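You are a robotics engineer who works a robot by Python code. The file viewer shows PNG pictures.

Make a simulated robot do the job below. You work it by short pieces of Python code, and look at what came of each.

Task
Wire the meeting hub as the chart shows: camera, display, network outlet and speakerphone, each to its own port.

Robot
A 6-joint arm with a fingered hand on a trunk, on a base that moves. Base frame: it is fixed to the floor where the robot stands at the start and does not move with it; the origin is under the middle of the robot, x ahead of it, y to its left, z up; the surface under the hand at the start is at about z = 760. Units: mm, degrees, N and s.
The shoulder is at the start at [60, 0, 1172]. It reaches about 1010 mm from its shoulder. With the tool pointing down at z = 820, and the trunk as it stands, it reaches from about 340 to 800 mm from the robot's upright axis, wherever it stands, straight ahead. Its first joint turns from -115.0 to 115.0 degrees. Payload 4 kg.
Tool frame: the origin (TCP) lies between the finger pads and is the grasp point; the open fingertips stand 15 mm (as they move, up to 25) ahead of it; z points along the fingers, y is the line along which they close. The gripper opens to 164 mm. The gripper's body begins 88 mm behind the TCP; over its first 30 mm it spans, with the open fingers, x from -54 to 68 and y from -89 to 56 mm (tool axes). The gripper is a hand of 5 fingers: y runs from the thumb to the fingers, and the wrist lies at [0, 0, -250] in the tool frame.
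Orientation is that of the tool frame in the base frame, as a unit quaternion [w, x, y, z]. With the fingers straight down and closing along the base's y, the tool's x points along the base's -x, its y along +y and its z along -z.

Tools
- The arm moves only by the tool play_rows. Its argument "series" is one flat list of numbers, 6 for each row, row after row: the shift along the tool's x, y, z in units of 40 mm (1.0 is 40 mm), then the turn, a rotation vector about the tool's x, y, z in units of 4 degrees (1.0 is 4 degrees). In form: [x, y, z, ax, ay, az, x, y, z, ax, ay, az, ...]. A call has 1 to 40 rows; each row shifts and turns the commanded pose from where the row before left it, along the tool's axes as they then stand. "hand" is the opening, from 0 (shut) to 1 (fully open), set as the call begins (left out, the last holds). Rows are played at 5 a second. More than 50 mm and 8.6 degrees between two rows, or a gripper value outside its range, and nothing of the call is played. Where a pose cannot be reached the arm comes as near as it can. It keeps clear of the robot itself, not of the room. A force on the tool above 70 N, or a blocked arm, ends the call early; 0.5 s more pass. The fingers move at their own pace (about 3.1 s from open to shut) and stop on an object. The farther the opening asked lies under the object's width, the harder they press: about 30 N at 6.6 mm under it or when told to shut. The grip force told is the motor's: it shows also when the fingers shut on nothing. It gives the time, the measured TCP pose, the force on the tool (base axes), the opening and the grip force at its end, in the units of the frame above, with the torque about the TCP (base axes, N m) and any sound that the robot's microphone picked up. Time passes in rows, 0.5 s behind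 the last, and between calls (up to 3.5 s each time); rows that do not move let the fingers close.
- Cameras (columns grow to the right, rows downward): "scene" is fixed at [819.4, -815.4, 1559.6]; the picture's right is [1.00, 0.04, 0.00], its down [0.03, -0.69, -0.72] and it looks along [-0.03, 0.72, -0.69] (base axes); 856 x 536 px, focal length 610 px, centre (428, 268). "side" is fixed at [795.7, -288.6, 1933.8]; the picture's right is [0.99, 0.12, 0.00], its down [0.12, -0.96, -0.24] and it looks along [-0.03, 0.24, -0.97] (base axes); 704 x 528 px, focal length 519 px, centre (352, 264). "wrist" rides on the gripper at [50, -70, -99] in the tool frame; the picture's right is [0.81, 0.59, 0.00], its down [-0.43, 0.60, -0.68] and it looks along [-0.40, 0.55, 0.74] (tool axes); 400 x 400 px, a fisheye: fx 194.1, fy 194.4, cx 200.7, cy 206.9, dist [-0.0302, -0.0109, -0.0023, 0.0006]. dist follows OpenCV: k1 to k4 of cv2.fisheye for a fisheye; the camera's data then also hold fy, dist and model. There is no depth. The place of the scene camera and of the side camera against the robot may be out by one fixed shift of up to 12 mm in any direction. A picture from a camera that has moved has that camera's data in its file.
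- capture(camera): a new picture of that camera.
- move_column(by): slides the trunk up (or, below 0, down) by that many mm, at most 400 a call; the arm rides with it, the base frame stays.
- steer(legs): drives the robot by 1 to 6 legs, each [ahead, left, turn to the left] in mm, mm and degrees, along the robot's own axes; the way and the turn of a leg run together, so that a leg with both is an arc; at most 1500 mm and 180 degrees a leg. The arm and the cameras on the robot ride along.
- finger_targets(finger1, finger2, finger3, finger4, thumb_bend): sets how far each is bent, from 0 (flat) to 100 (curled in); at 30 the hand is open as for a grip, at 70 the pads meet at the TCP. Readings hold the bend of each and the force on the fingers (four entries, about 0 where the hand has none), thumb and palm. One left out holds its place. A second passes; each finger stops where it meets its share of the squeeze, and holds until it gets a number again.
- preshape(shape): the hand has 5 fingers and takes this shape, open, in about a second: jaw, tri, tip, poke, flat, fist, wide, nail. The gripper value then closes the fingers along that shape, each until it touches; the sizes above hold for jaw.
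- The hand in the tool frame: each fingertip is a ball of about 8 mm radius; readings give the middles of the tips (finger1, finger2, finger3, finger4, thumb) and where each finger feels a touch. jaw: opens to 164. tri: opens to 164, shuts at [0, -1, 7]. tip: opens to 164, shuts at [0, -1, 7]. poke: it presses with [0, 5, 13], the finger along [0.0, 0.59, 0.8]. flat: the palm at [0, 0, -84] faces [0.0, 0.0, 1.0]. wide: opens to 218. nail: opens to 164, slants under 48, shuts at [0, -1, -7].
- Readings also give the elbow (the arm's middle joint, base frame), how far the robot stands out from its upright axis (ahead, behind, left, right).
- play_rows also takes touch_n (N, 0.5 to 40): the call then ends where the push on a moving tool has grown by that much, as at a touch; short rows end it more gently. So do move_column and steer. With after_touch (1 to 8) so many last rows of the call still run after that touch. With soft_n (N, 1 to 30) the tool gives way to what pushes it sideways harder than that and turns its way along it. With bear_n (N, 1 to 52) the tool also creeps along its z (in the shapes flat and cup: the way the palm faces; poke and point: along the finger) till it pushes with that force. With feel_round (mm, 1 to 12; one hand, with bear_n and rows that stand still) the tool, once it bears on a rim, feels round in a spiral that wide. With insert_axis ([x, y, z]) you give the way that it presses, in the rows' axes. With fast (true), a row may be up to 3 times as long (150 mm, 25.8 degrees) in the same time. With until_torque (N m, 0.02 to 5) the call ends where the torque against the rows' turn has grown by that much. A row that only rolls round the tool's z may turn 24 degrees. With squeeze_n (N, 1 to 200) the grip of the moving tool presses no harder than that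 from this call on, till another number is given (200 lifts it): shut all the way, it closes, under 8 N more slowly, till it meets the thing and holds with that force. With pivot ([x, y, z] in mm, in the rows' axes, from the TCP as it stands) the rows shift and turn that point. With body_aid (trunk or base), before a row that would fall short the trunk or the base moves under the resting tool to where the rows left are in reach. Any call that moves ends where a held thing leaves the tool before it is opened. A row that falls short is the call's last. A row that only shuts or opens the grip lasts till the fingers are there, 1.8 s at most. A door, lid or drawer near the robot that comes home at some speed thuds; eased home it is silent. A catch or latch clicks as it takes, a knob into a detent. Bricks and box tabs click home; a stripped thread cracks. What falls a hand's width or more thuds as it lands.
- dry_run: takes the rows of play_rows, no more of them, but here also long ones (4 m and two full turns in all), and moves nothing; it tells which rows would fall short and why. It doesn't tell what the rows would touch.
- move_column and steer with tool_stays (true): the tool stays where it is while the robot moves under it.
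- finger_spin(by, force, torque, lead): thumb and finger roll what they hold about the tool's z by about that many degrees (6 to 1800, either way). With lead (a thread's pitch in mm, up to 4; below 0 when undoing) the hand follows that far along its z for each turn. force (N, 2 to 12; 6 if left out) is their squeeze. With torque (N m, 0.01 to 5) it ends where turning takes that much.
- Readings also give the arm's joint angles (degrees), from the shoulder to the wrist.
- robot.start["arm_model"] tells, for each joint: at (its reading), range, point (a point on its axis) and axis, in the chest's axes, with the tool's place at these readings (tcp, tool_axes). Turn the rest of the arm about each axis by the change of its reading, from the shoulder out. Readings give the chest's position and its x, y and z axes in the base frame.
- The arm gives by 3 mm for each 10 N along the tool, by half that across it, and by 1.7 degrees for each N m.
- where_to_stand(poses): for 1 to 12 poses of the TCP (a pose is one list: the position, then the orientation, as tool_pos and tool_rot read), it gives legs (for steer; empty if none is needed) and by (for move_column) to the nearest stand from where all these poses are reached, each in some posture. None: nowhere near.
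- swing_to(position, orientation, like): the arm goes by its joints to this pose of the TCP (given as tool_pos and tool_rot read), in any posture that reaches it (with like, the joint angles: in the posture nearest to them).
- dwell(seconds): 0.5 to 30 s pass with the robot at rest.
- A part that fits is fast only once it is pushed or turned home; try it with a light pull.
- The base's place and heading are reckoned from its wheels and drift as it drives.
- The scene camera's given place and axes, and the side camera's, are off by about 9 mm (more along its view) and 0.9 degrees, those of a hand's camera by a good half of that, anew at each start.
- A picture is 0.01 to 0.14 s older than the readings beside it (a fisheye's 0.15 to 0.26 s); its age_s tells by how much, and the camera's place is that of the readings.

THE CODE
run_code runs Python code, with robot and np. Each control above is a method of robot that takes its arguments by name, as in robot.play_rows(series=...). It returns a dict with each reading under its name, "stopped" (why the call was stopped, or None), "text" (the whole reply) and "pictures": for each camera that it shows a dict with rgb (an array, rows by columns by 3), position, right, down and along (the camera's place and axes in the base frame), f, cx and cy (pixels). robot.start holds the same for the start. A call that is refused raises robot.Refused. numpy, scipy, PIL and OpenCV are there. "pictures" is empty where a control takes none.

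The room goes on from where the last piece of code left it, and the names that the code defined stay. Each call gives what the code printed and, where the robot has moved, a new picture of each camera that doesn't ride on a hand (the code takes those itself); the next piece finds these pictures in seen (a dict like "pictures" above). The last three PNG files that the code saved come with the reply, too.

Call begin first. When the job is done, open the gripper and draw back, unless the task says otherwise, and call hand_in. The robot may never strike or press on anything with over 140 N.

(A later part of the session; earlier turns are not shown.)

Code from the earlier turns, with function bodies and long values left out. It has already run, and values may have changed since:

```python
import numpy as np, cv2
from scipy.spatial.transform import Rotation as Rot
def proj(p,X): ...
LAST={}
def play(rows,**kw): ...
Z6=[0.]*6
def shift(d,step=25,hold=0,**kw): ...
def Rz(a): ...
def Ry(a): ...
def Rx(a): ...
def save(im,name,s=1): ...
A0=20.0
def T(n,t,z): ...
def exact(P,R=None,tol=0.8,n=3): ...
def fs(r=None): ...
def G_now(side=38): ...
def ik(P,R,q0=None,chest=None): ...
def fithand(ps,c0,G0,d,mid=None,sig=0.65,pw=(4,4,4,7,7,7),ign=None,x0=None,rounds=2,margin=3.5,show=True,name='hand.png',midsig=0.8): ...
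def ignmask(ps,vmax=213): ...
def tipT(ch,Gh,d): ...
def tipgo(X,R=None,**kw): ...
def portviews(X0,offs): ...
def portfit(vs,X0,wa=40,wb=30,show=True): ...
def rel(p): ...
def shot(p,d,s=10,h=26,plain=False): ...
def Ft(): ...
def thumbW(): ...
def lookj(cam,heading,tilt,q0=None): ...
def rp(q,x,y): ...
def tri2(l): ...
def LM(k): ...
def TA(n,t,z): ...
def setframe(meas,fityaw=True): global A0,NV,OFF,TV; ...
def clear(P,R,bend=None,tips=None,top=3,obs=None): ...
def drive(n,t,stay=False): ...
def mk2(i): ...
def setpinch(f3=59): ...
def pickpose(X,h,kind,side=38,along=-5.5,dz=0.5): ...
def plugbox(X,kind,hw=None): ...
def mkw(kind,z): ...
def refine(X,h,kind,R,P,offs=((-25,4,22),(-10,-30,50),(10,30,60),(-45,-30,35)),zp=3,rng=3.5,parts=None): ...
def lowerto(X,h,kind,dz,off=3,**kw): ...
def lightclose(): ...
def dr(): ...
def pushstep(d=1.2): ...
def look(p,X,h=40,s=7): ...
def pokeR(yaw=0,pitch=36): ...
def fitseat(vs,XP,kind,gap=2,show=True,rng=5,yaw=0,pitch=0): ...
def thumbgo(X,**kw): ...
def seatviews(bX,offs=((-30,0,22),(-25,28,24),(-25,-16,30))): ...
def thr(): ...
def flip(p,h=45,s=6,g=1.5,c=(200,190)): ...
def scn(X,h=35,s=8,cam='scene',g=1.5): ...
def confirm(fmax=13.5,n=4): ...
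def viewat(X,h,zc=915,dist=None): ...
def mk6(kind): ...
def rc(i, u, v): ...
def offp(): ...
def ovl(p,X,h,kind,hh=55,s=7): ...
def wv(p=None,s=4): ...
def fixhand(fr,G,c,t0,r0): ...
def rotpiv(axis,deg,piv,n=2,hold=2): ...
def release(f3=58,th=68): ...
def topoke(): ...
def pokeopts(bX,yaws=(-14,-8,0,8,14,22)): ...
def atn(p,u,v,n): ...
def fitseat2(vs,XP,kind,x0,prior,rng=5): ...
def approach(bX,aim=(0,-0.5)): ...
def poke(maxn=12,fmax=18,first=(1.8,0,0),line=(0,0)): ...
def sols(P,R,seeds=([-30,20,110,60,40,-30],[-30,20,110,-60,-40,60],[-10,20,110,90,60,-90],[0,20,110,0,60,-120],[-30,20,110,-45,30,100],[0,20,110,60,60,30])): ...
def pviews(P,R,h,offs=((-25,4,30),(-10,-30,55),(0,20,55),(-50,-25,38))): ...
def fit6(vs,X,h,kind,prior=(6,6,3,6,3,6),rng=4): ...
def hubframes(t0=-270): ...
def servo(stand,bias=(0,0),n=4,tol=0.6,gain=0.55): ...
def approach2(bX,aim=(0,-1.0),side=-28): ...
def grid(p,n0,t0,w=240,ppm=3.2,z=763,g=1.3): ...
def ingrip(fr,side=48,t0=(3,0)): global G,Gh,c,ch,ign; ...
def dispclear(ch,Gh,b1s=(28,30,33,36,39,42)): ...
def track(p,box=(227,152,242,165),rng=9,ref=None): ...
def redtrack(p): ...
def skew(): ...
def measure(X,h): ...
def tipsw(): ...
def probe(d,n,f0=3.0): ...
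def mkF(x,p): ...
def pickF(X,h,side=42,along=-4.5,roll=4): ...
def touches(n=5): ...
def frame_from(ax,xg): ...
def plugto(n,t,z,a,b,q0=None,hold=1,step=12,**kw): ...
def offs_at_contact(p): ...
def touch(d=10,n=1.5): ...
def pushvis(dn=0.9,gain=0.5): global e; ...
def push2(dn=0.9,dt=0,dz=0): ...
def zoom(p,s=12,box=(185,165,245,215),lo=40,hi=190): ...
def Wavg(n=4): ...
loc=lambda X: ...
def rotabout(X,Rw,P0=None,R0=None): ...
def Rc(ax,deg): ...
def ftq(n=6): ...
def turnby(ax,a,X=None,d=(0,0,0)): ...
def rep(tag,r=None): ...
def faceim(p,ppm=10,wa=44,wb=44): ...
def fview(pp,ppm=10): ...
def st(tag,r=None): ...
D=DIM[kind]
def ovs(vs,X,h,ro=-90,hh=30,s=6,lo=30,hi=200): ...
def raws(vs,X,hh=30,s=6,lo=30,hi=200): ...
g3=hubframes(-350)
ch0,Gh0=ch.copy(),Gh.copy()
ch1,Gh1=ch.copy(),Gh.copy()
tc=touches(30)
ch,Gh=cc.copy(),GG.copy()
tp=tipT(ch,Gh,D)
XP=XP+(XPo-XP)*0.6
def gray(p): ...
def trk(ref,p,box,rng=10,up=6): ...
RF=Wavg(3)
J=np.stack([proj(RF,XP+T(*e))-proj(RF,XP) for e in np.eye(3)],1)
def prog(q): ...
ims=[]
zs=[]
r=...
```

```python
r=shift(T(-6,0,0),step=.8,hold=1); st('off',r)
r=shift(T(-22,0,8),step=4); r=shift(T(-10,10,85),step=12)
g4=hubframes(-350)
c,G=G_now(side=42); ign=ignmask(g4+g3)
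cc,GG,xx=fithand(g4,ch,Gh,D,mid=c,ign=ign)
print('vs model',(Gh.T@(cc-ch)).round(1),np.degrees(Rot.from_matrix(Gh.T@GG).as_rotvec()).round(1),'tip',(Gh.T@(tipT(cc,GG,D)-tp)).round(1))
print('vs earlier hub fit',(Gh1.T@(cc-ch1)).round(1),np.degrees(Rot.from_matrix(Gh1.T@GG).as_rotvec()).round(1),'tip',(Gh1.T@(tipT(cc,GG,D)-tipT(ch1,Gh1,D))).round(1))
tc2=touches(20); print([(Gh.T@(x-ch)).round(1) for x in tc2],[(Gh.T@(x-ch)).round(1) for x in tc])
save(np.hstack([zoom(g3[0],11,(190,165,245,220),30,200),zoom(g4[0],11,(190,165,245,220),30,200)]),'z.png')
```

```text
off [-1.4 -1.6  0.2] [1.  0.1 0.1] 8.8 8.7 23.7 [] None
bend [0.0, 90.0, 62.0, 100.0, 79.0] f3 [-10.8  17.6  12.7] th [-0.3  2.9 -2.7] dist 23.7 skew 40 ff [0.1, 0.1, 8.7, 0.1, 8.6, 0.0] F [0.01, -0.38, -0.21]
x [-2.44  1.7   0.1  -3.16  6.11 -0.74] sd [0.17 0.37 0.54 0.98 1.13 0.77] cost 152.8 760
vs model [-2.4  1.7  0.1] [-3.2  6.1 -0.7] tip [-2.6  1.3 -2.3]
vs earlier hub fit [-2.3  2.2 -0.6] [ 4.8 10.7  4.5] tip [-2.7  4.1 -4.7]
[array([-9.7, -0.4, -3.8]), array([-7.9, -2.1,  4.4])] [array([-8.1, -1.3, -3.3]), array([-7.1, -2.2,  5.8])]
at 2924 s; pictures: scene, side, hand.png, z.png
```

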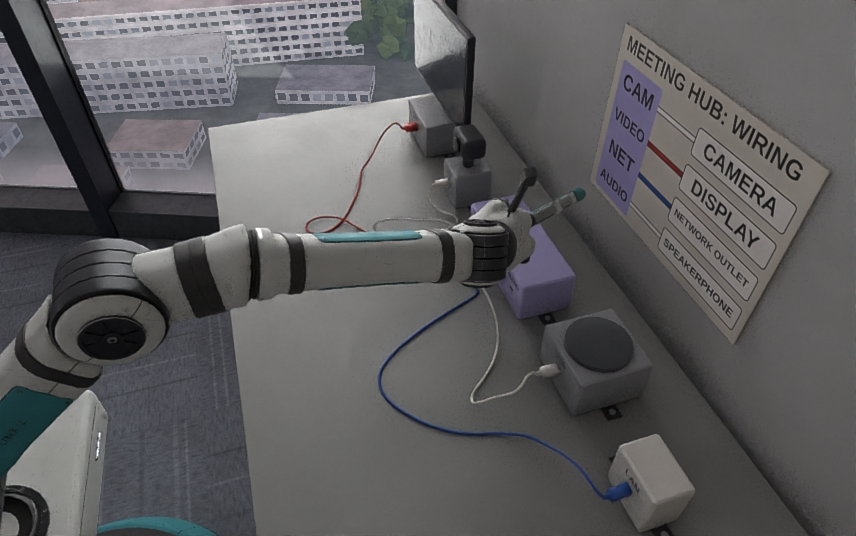

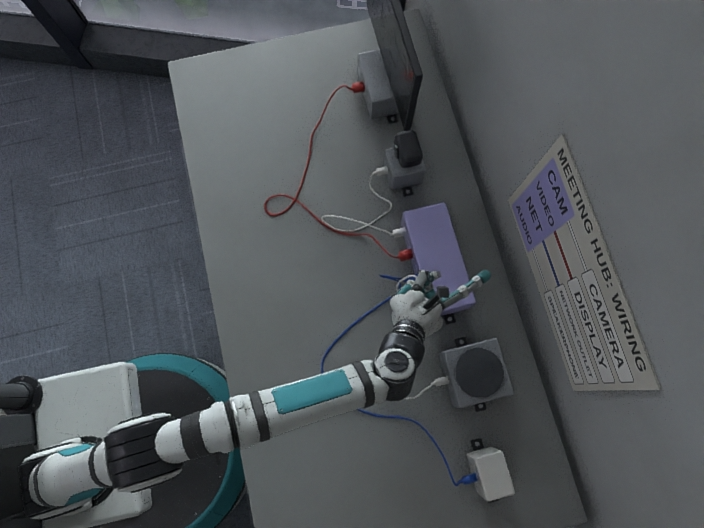

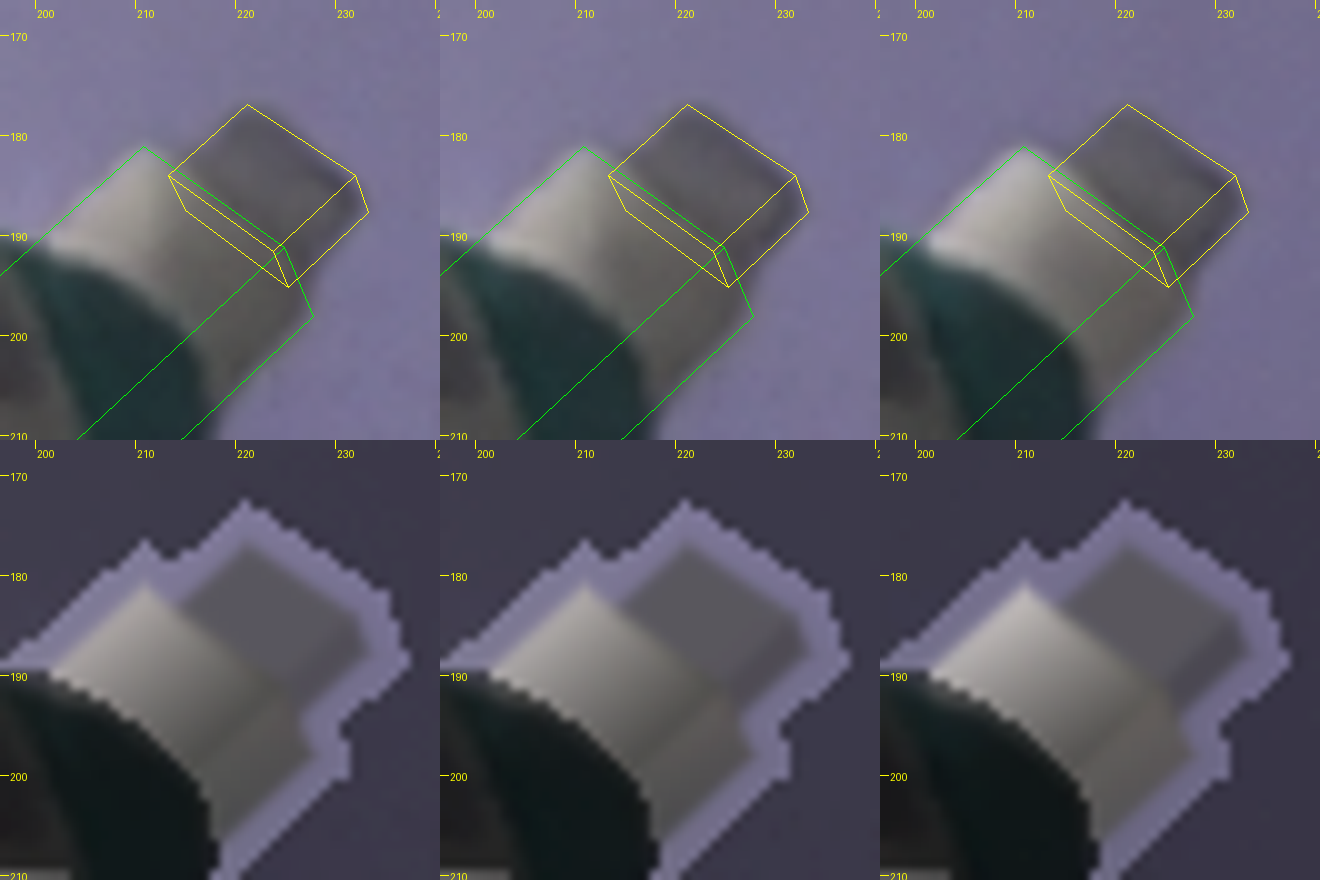

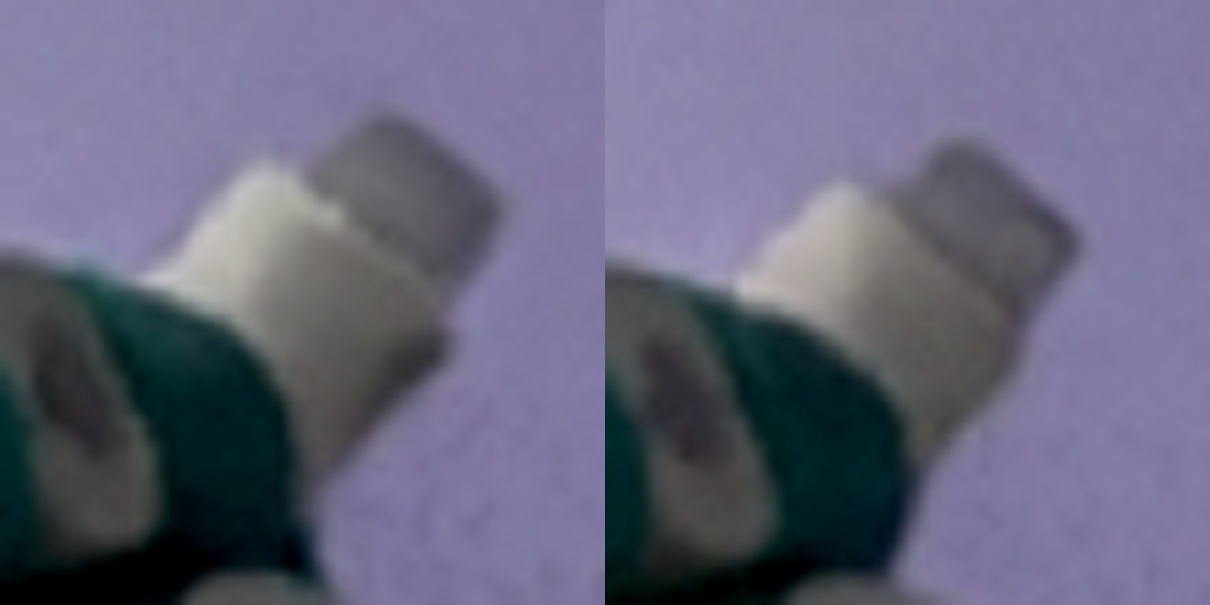

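```python
ch2,Gh2=ch.copy(),Gh.copy()
ch,Gh=cc.copy(),GG.copy(); tp=tipT(ch,Gh,D); Ri=Rz(A0)@Gh.T
t=np.array(LAST['fingertips']); print('f3',Gh.T@(t[2]-ch),'th',Gh.T@(t[4]-ch),[(Gh.T@(x-ch)).round(1) for x in tc2])
print(clear(XP+T(8.5,0,0)-Ri@tp,Ri,top=5),ik(XP-Ri@tp,Ri)[0].round())
tipgo(XP+T(-45,10,90),step=12,astep=4); tipgo(XP+T(-40,0,25),step=12)
vs=portviews(XP,[(-35,-10,15),(-28,6,4),(-20,-5,2),(-13,0,0.5)])
Xn=portfit(vs,XP,show=False); print(loc(Xn))
exact(XP+T(-7,0,0.7)-Ri@tp,Ri); play([Z6]*3)
q=Wavg(3); print(dr(),rel(q),Ft().round(1)); save(np.hstack([shot(q,D,s=12),shot(q,D,s=12,plain=True)]),'z.png')
```

```text
f3 [ -5.84   0.36 -10.29] th [ -7.04 -12.42   9.68] [array([-6.8, -2. , -4.7]), array([-5.9, -4.1,  3.5])]
[('table', 'f3prox', 3.0), ('table', 'f3mid', 3.0), ('hub', 'f3tip', 12.4), ('table', 'f3tip', 13.1), ('hub', 'f5tip', 13.6)] [ 1. 47. 80. 99. 58. 38.]
port [ 844.69 -388.84  818.51] 4 [[-0.5, -0.7], [0.3, 0.4], [-0.6, 0.4], [0.9, 0.1]]
[-6.9 -8.9 13. ]
[-7.4  0.9 -0.1] (array([-7.41,  0.2 ,  1.24]), np.float32(0.88524055)) [-0.   0.2 -0.1]
at 2935 s; pictures: scene, side, z.png
```

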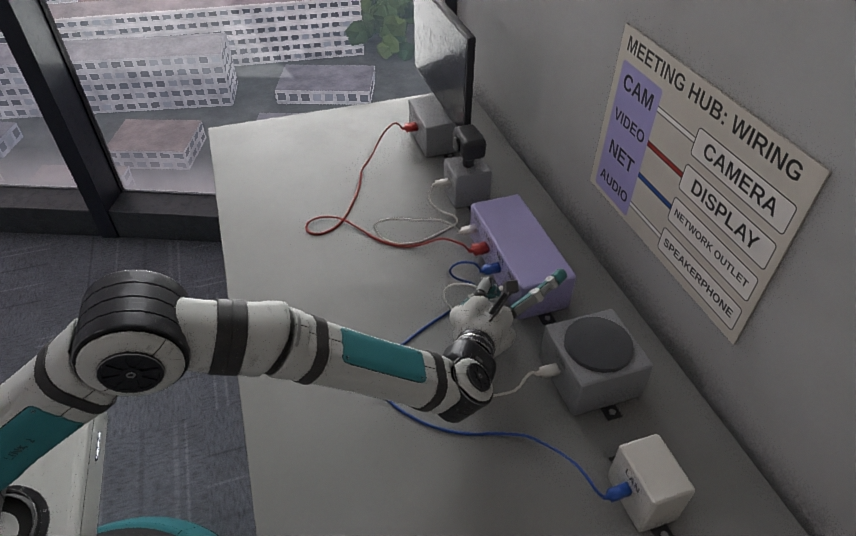

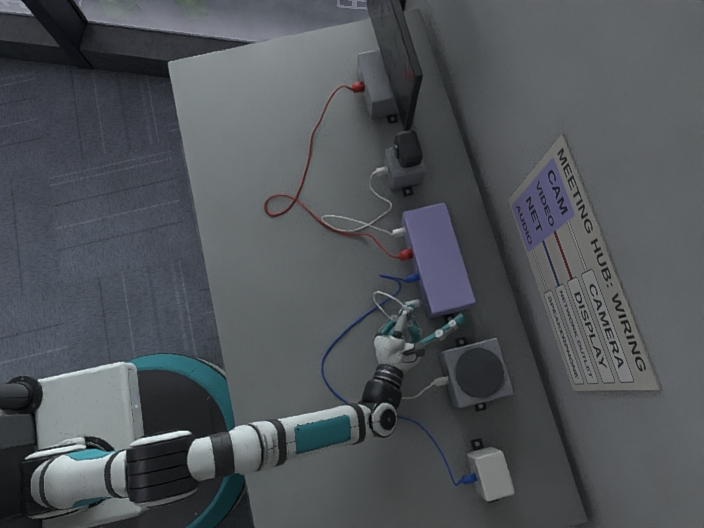

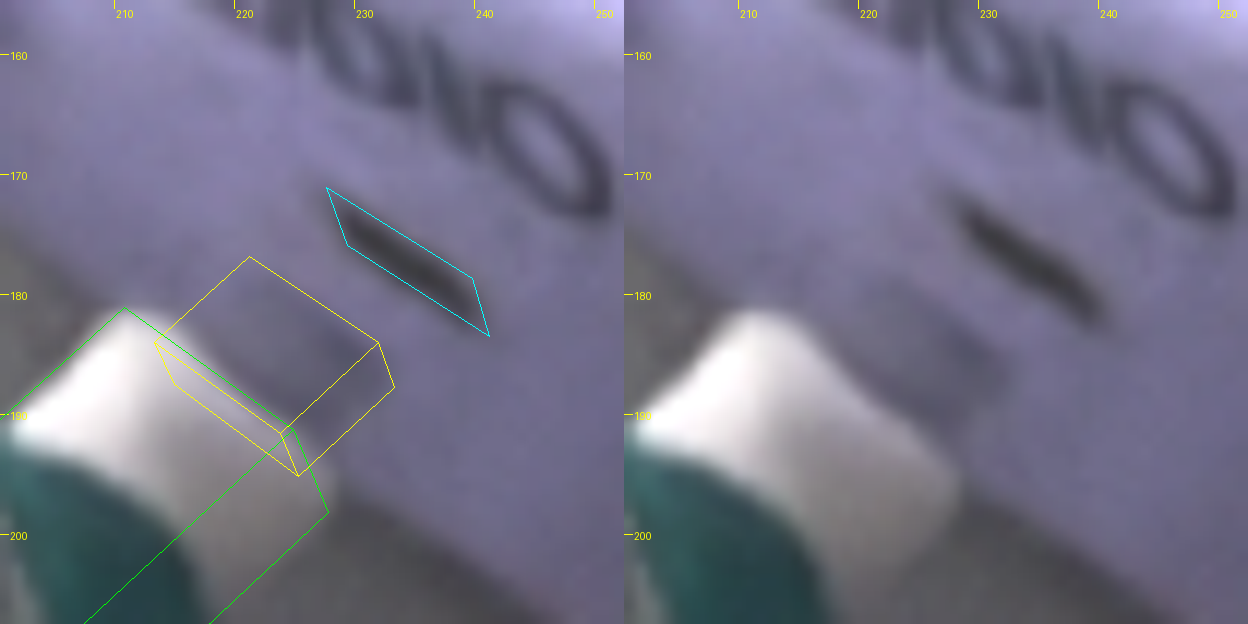

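```python
def rr(q):
    e,s=rel(q); print('    rel',e.round(1),'a %.1f b %.1f'%(e[1]+0.55*e[2],e[0]+0.3*e[2]),'%.2f'%s); return e
zs=[]
r=shift(T(3.5,-0.5,0.3),step=.7,hold=3); st('near',r); q=Wavg(2); rr(q); zs.append(shot(q,D,s=8,plain=True))
for i in range(8):
    r=shift(T(0.8,0,0),step=.4,hold=3); st('fw',r); q=Wavg(2); rr(q); zs.append(shot(q,D,s=8,plain=True))
    if Ft()[0]<-1.3: break
rep('now')
save(np.hstack(zs[-4:]),'z.png')
```

```text
near [-4.9  1.8  0.5] [-0.1  0.3 -0.1] 8.8 8.7 23.7 [] None
    rel [-2.9  2.4 -1.3] a 1.7 b -3.3 0.86
fw [-2.3  2.   0.8] [-0.   0.2 -0.1] 8.7 8.8 23.7 [] None
    rel [-2.7  1.8 -0.2] a 1.8 b -2.7 0.82
fw [-2.1  0.9  0.1] [ 0.4  0.3 -0.3] 8.9 8.6 23.7 [] None
    rel [-1.8  1.2  1.5] a 2.0 b -1.3 0.77
fw [-1.2 -1.3  1.4] [0.4 0.1 0.2] 8.8 8.6 23.7 [] None
    rel [-1.3  0.2  0.6] a 0.5 b -1.1 0.83
fw [-0.8  2.  -0.5] [ 0.  -0.1 -0.2] 8.9 8.7 23.7 [] None
    rel [-0.1  3.3 -2. ] a 2.2 b -0.7 0.79
fw [-2.7  0.9  0.6] [-0.4 -0.2 -0.4] 8.8 8.8 23.7 [] None
    rel [-1.   0.6  1.3] a 1.3 b -0.6 0.80
fw [-1.2  1.8  0.5] [ 0.1  0.4 -0.4] 7.7 7.4 23.8 [] None
    rel [ 1.5  3.8 -1.7] a 2.8 b 1.0 0.70
fw [-0.5  0.8 -0.2] [-1.5  0.   0.4] 7.8 8.2 22.6 [] None
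    rel [ 1.   2.2 -0. ] a 2.2 b 1.0 0.70
now [-0.5  0.7 -0.2] F [-2.4  0.   0.5] Tq [ -8.  24. -10.] 7.9 8.2 [-12.8  15.5  12. ] [-0.6  4.3 -3.4]  []
at 2949 s; pictures: scene, side, z.png
```

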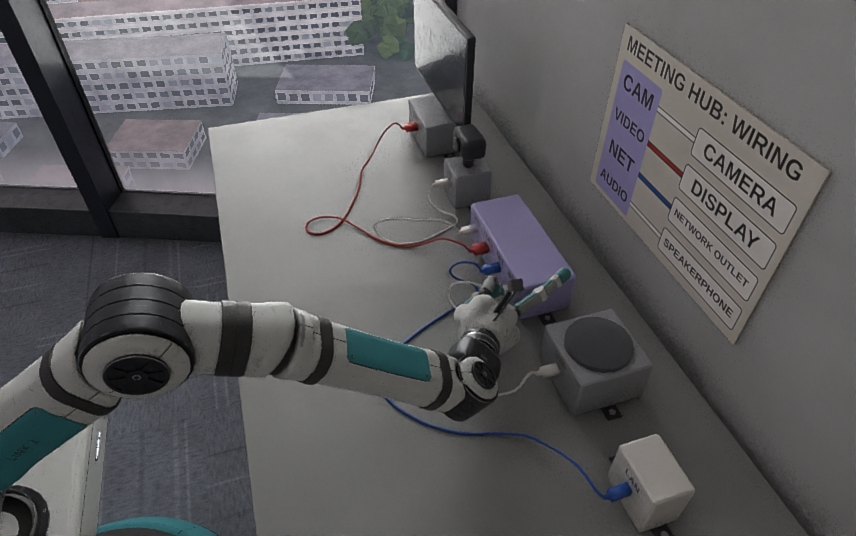

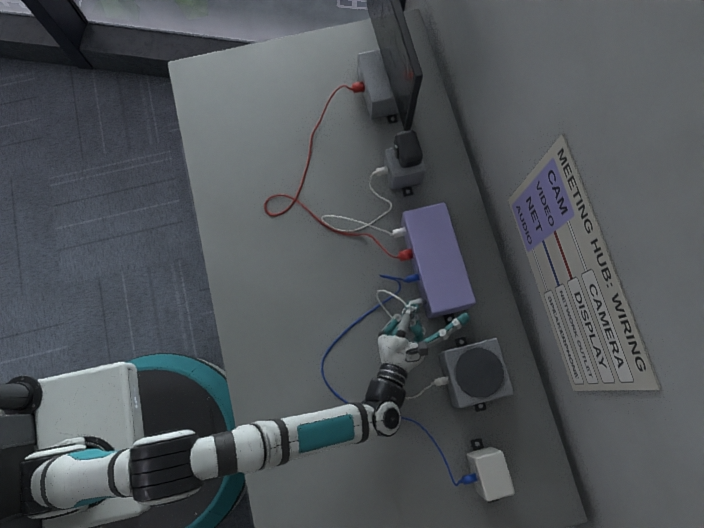

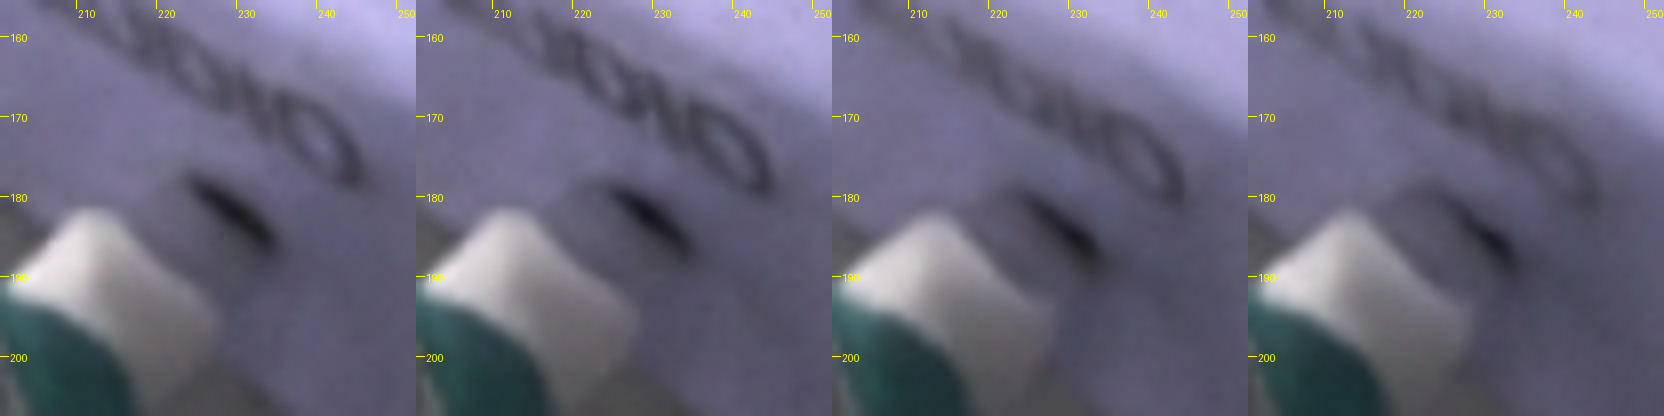

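```python
r=shift(T(-5,0,0.5),step=.7,hold=3); st('off',r); fs()
tc3=touches(20); fs(); t=np.array(LAST['fingertips'])
print('f3',Gh.T@(t[2]-ch),'th',Gh.T@(t[4]-ch),[(Gh.T@(x-ch)).round(1) for x in tc3])
q=Wavg(3); rr(q); save(np.hstack([shot(q,D,s=12),shot(q,D,s=12,plain=True)]),'z.png')
save(cv2.resize(q['rgb'][130:330,110:310],None,fx=5,fy=5,interpolation=cv2.INTER_CUBIC),'w.png')
```

```text
off [-4.3  0.   1. ] [-0.3  0.1 -0.3] 7.8 7.8 22.6 [] None
bend [0.0, 90.0, 62.0, 100.0, 79.0] f3 [-12.8  15.5  12. ] th [-0.6  4.3 -3.4] dist 22.6 skew 43 ff [0.0, 0.1, 7.8, 0.0, 7.8, 0.1] F [-0.32, -0.04, -0.29]
bend [0.0, 90.0, 62.0, 100.0, 79.0] f3 [-12.8  15.5  12. ] th [-0.6  4.3 -3.4] dist 22.6 skew 43 ff [0.0, 0.0, 7.9, 0.1, 7.8, 0.0] F [-0.66, 0.1, -0.48]
f3 [-8.1   1.47 -8.69] th [ -7.53 -13.29   8.44] [array([-6.9, -1.9, -4.6]), array([-6.3, -5. ,  3.7])]
    rel [-3.5  1.9 -0.9] a 1.4 b -3.7 0.85
at 2957 s; pictures: scene, side, z.png, w.png
```

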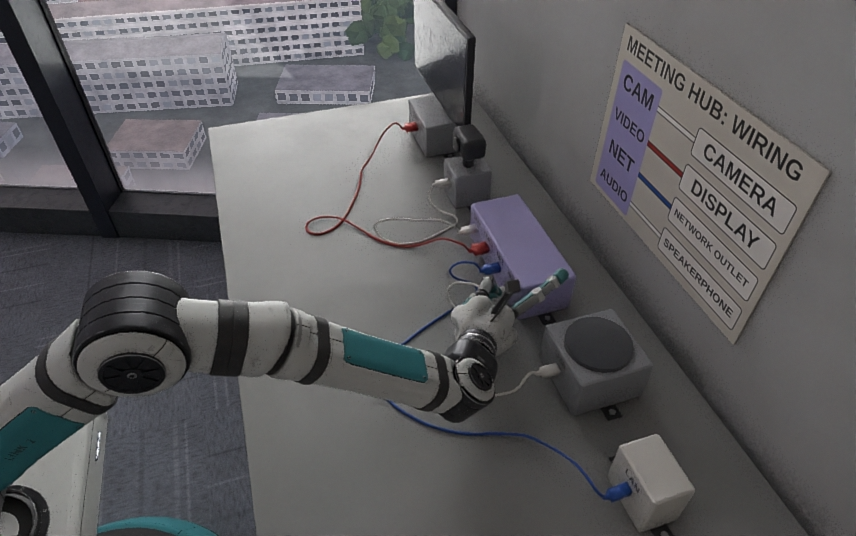

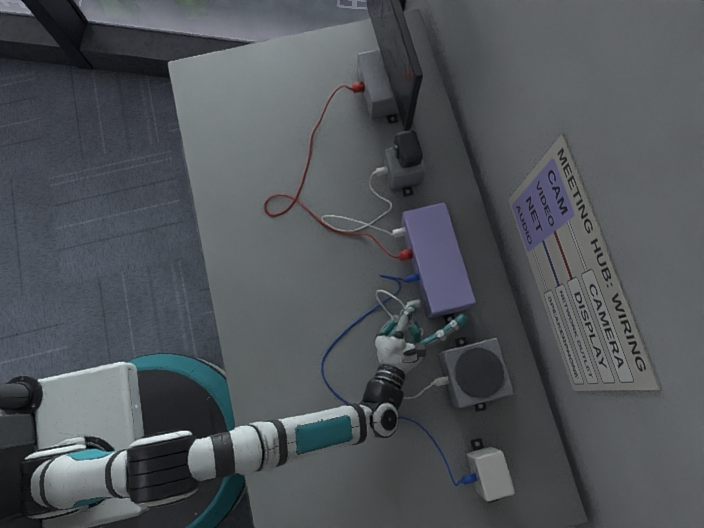

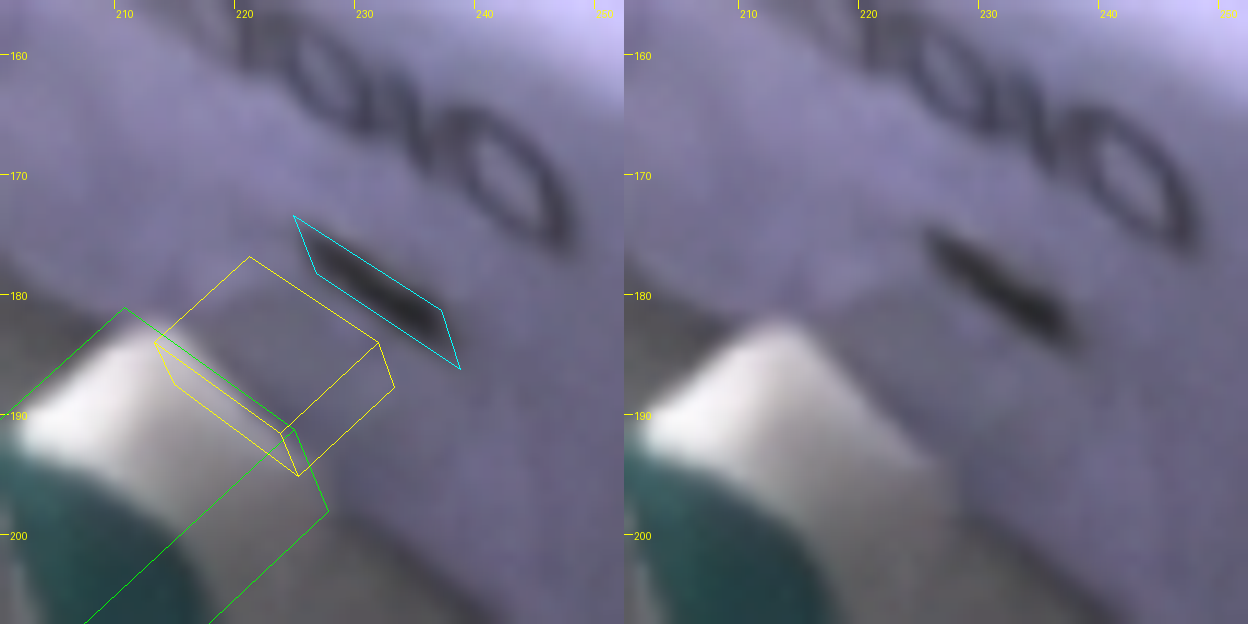

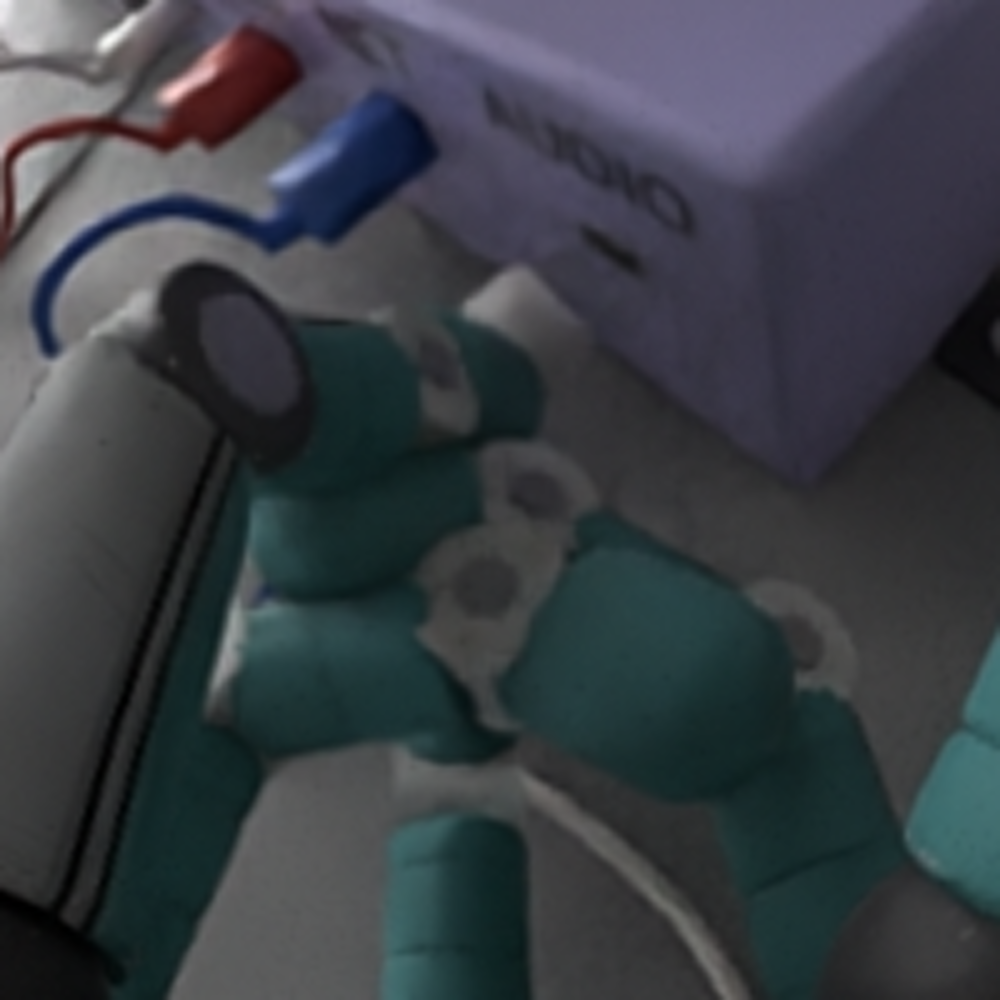

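```python
r=shift(T(-22,0,10),step=4); r=shift(T(-10,10,85),step=12)
g5=hubframes(-350)
tc3=touches(40); fs()
c,G=G_now(side=42); ign=ignmask(g5+g4)
def touchframe(tcs,G0,off=(5.6,-3.1)):
    d=G0.T@(tcs[1]-tcs[0]); al=np.degrees(np.arctan2(d[0],d[2]))-off[0]; ac=np.degrees(np.arctan2(d[1],d[2]))-off[1]
    print('touch-line roll %.1f pitch %.1f'%(-ac,al)); return -ac,al
ro,pi_=touchframe(tc3,Gh)
res={}
for tag,r0,pw in (('roll fixed',ro,(4,4,4,.2,7,7)),('both fixed',ro,(4,4,4,.2,.2,7)),('roll-6',ro-6,(4,4,4,.2,7,7)),('free',ro,(4,4,4,7,7,7))):
    G0=Gh@Rx(r0)@Ry(pi_)@Rz(-5); c0=tc3.mean(0)+G0@np.array([6.5,3,0])
    cc,GG,xx=fithand(g5,c0,G0,D,mid=tc3.mean(0),ign=ign,pw=pw,show=(tag=='roll fixed')); res[tag]=(cc,GG)
    print('   ',tag,(Gh.T@(cc-ch)).round(1),np.degrees(Rot.from_matrix(Gh.T@GG).as_rotvec()).round(1),'tip',(Gh.T@(tipT(cc,GG,D)-tp)).round(1),'touch',[(GG.T@(x-cc)).round(1) for x in tc3])
```

```text
bend [0.0, 90.0, 62.0, 100.0, 79.0] f3 [-12.8  15.5  12. ] th [-0.6  4.3 -3.4] dist 22.6 skew 43 ff [0.0, 0.1, 8.1, 0.0, 7.8, 0.1] F [0.06, 0.06, -0.13]
bend [0.0, 90.0, 62.0, 100.0, 79.0] f3 [-12.8  15.5  12. ] th [-0.6  4.3 -3.4] dist 22.6 skew 43 ff [0.0, 0.0, 8.1, 0.1, 7.8, 0.0] F [0.11, -0.35, -0.27]
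touch-line roll 15.8 pitch -3.5
x [-0.26  0.44 -1.5  -0.02 10.93  5.64] sd [0.18 0.3  0.64 0.2  1.04 0.6 ] cost 168.6 757
    roll fixed [-0.  -0.4 -0.7] [16.2  7.3  1.7] tip [-0.2  0.6 -3.4] touch [array([-6.3, -2.6, -4.2]), array([-7.1, -3. ,  4.7])]
x [-0.96  0.16 -1.65 -0.02  0.2   1.99] sd [0.14 0.29 0.6  0.2  0.2  0.48] cost 197.1 781
    both fixed [-0.8 -0.6 -1. ] [15.8 -2.9 -3.5] tip [-0.8 -2.1 -0. ] touch [array([-6.1, -2.7, -2.9]), array([-5.2, -3.2,  6.1])]
x [ 0.28  1.57 -2.99 -0.04 11.13  7.89] sd [0.18 0.36 0.61 0.2  1.02 0.67] cost 161.8 748
    roll-6 [ 0.7  0.9 -2.3] [10.1  7.3  3.6] tip [ 0.5  2.5 -5. ] touch [array([-7.3, -2.9, -2.9]), array([-8.3, -4.2,  6. ])]
x [  0.29   1.92  -4.16 -14.49   9.     6.82] sd [0.19 0.29 0.65 1.21 1.09 0.66] cost 155.6 741
    free [ 0.8  1.7 -2.9] [1.6 5.8 2.2] tip [ 0.7  2.6 -5.1] touch [array([-7.5, -3.5, -2.5]), array([-8.2, -6.1,  6.1])]
at 2976 s; pictures: scene, side, hand.png
```

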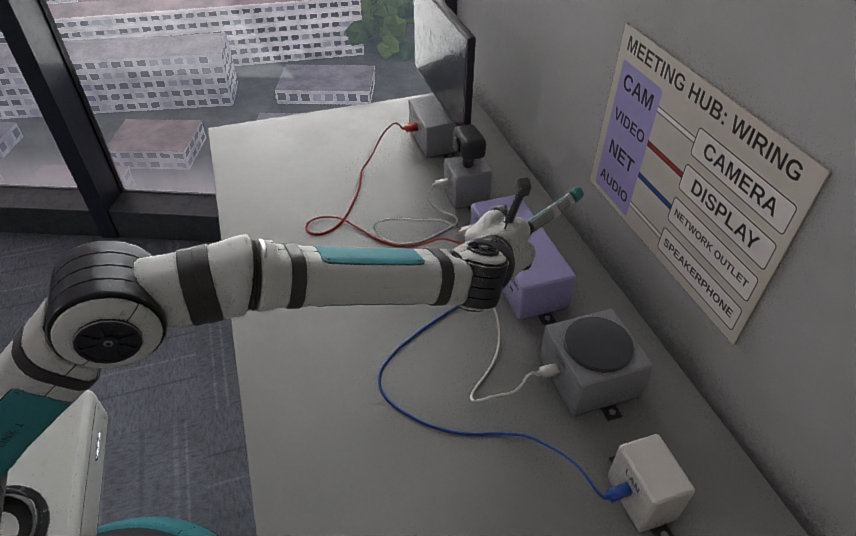

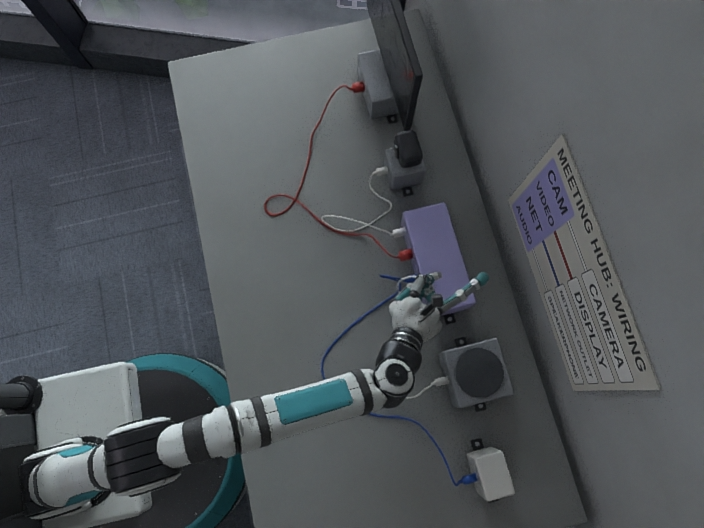

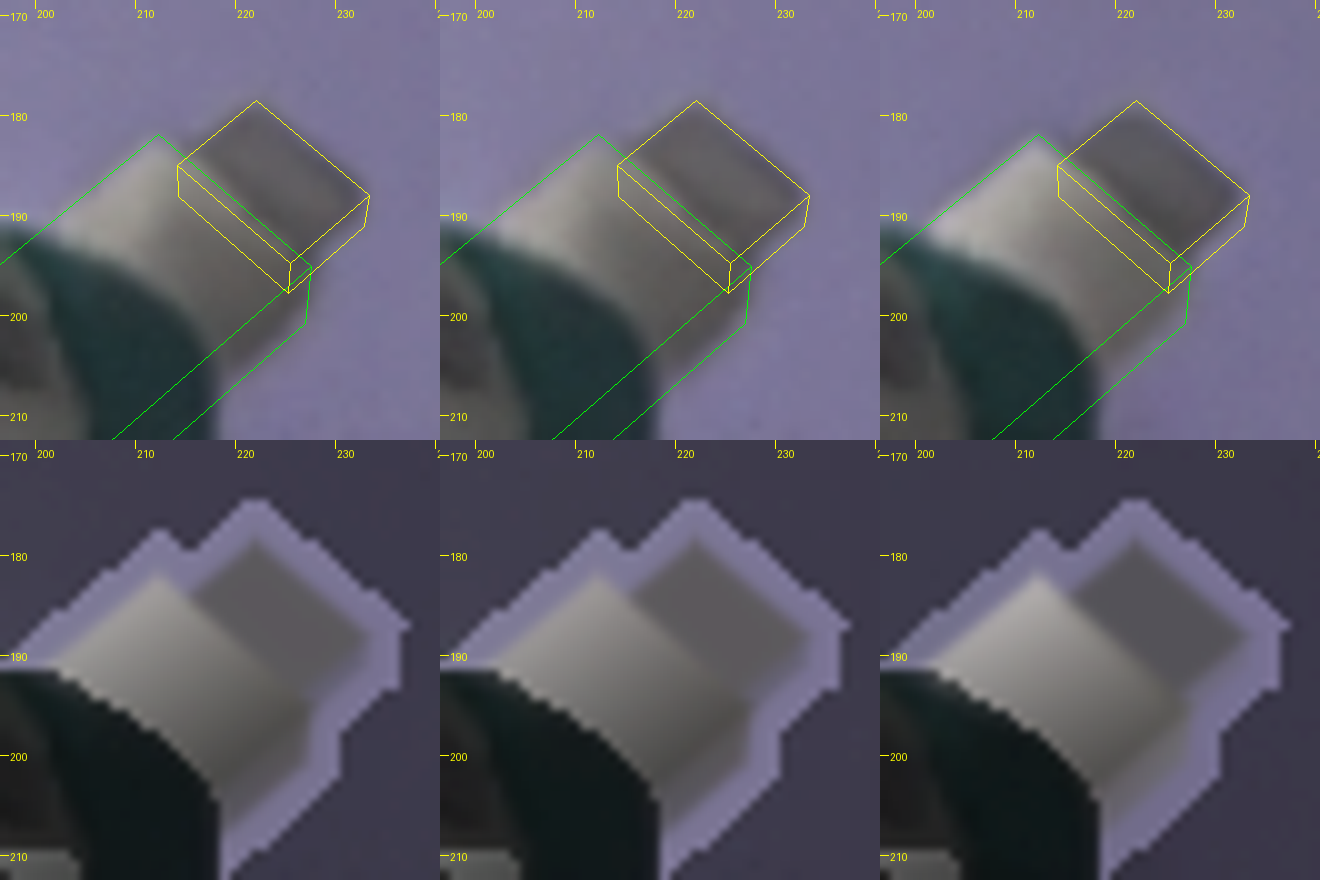

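```python
G0=Gh@Rx(13)@Ry(7)@Rz(1); c0=tc3.mean(0)+G0@np.array([7,3,0])
cc,GG,xx=fithand(g5,c0,G0,D,mid=tc3.mean(0),ign=ign,pw=(4,4,4,.2,7,7),show=False)
print((Gh.T@(cc-ch)).round(1),np.degrees(Rot.from_matrix(Gh.T@GG).as_rotvec()).round(1),'touch',[(GG.T@(x-cc)).round(1) for x in tc3])
c3,G3,_=fithand(g3,ch0,Gh0,D,mid=tc.mean(0),ign=ign,pw=(4,4,4,.2,7,7),show=False); print('check on first hub frames',np.degrees(Rot.from_matrix(Gh0.T@G3).as_rotvec()).round(1))
tpn=tipT(cc,GG,D); Rn=Rz(A0)@GG.T
print(clear(XP+T(6,0,0)-Rn@tpn,Rn,top=6),ik(XP-Rn@tpn,Rn)[0].round()); print(np.round(Rz(-A0)@Rn,2))
t=np.array(LAST['fingertips']); print('f3',GG.T@(t[2]-cc),'th',GG.T@(t[4]-cc))
```

```text
x [ 0.46  0.4  -1.32 -0.03  1.35  1.33] sd [0.3  0.31 0.59 0.2  1.01 0.64] cost 163.1 751
[ 0.5  0.5 -1.8] [13.1  8.   3.3] touch [array([-7. , -2.8, -3.3]), array([-8.1, -3.7,  5.6])]
x [ 0.64  1.16 -1.75 -0.07 -1.47 -2.81] sd [0.14 0.27 0.45 0.2  1.09 0.62] cost 191.4 879
check on first hub frames [-0.1 -1.5 -2.8]
[('table', 'f3prox', 7.9), ('table', 'f3mid', 7.9), ('table', 'f3tip', 16.0), ('hub', 'f3tip', 16.7), ('hub', 'f5tip', 19.4), ('hub', 'f2mid', 27.4)] [ -1.  41.  87. 100.  47.  25.]
[[ 0.75  0.2   0.63]
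 [-0.45 -0.54  0.71]
 [ 0.48 -0.82 -0.31]]
f3 [-7.55 -0.25 -8.1 ] th [-10.32 -10.7   11.77]
at 2976 s; pictures: none, as the robot has not moved
```

```python
ch,Gh=cc.copy(),GG.copy(); tp=tipT(ch,Gh,D); Ri=Rz(A0)@Gh.T
tipgo(XP+T(-45,10,90),step=12,astep=3); tipgo(XP+T(-35,0,20),step=12); tipgo(XP+T(-12,0,0.5),step=5,hold=2,check=False)
exact(XP+T(-7,0,0.7)-Ri@tp,Ri); play([Z6]*3); fs()
q=Wavg(3); st('off'); e=rr(q)
J=np.stack([proj(q,XP+T(*e_))-proj(q,XP) for e_ in np.eye(3)],1); print(J, 'null dir',np.cross(J[0],J[1])/np.cross(J[0],J[1])[2])
save(np.hstack([shot(q,D,s=12),shot(q,D,s=12,plain=True)]),'z.png')
```

```text
bend [0.0, 90.0, 62.0, 100.0, 79.0] f3 [-12.8  15.5  12. ] th [-0.6  4.3 -3.4] dist 22.6 skew 43 ff [0.0, 0.1, 8.2, 0.0, 8.2, 0.0] F [0.12, 0.16, -0.32]
off [-6.3 -0.2  1.3] [ 0.2  0.1 -0.3] 8.2 8.2 22.6  
    rel [-5.3  0.3  0.6] a 0.6 b -5.1 0.93
[[ 0.82 -0.93  0.05]
 [-0.73 -0.7  -0.75]] null dir [-0.58 -0.46  1.  ]
at 2984 s; pictures: scene, side, z.png
```

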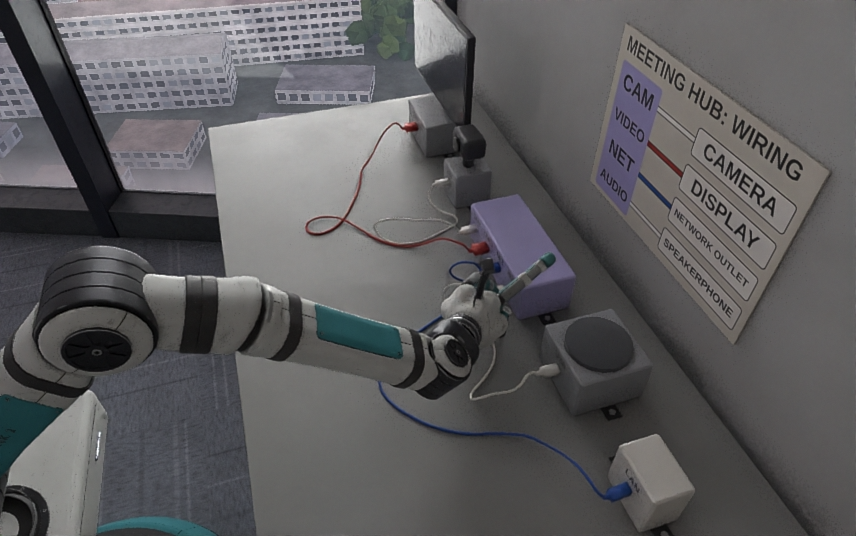

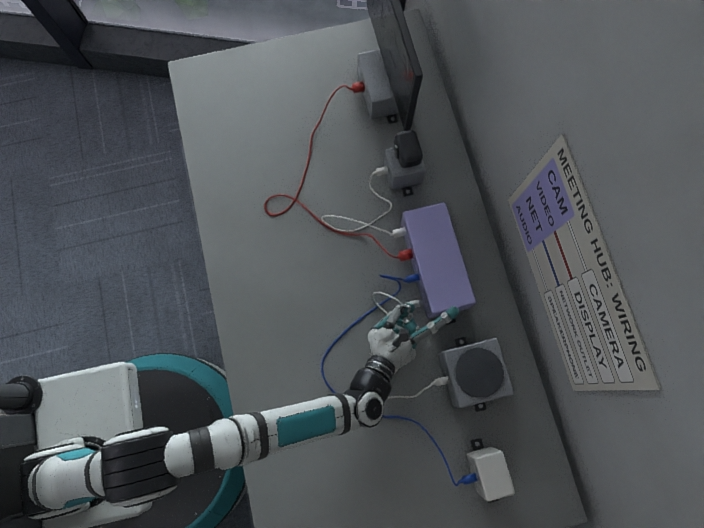

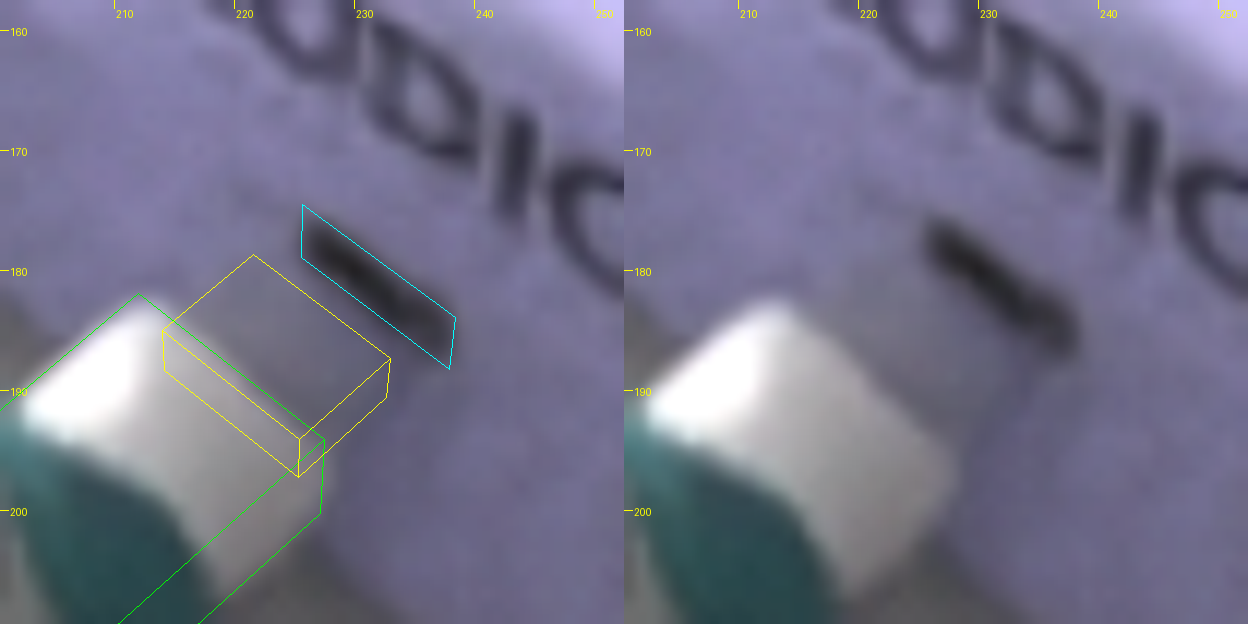

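```python
def rr(q):
    e,s=rel(q); print('    rel',e.round(1),'a %.1f b %.1f'%(e[1]+0.46*e[2],e[0]+0.58*e[2]),'%.2f'%s); return np.array([e[1]+0.46*e[2],e[0]+0.58*e[2]])
zs=[];ims=[]
r=shift(T(2.2,-0.7,-0.3),step=.6,hold=3); st('near',r); q=Wavg(2); ab=rr(q); zs.append(shot(q,D,s=9,plain=True))
r=shift(T(6,np.clip(-0.3-ab[0],-1,1)*0.5,0),step=.3,hold=2,touch_n=1.2); st('touch',r); play([Z6]*2); st('rest'); fs(); q=Wavg(3); rr(q); zs.append(shot(q,D,s=9,plain=True)); zs.append(shot(q,D,s=9)); ims.append(fview(q))
save(np.hstack(zs),'z.png'); save(np.hstack(ims),'f.png')
```

```text
near [-4.1 -0.3  1.5] [-0.2  0.   0.1] 8.1 8.1 22.6 [] None
    rel [-4.  -1.   3.2] a 0.4 b -2.1 0.93
touch [ 0.2 -1.4 -1.5] [-1.5  0.3  0. ] 8.2 8.3 22.6 [] stopped in row 19: the force on the tool changed by as much as was asked; the commanded pose now lies on the row's line, as far along as the tool got
rest [ 0.3 -1.5 -1.4] [-1.1  0.1 -0. ] 8.2 8.4 22.6  
bend [0.0, 90.0, 62.0, 100.0, 79.0] f3 [-12.8  15.5  12. ] th [-0.6  4.3 -3.4] dist 22.6 skew 43 ff [0.0, 0.0, 8.2, 0.1, 8.4, 0.1] F [-1.08, -0.32, -0.05]
    rel [ 0.9 -1.3 -0. ] a -1.3 b 0.9 0.88
  face [ 0.   0.2 -1.7] 0.88 [92, 87, 86, 87, 89, 91, 91, 93, 93, 94, 93, 93]
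at 2991 s; pictures: scene, side, z.png, f.png
```

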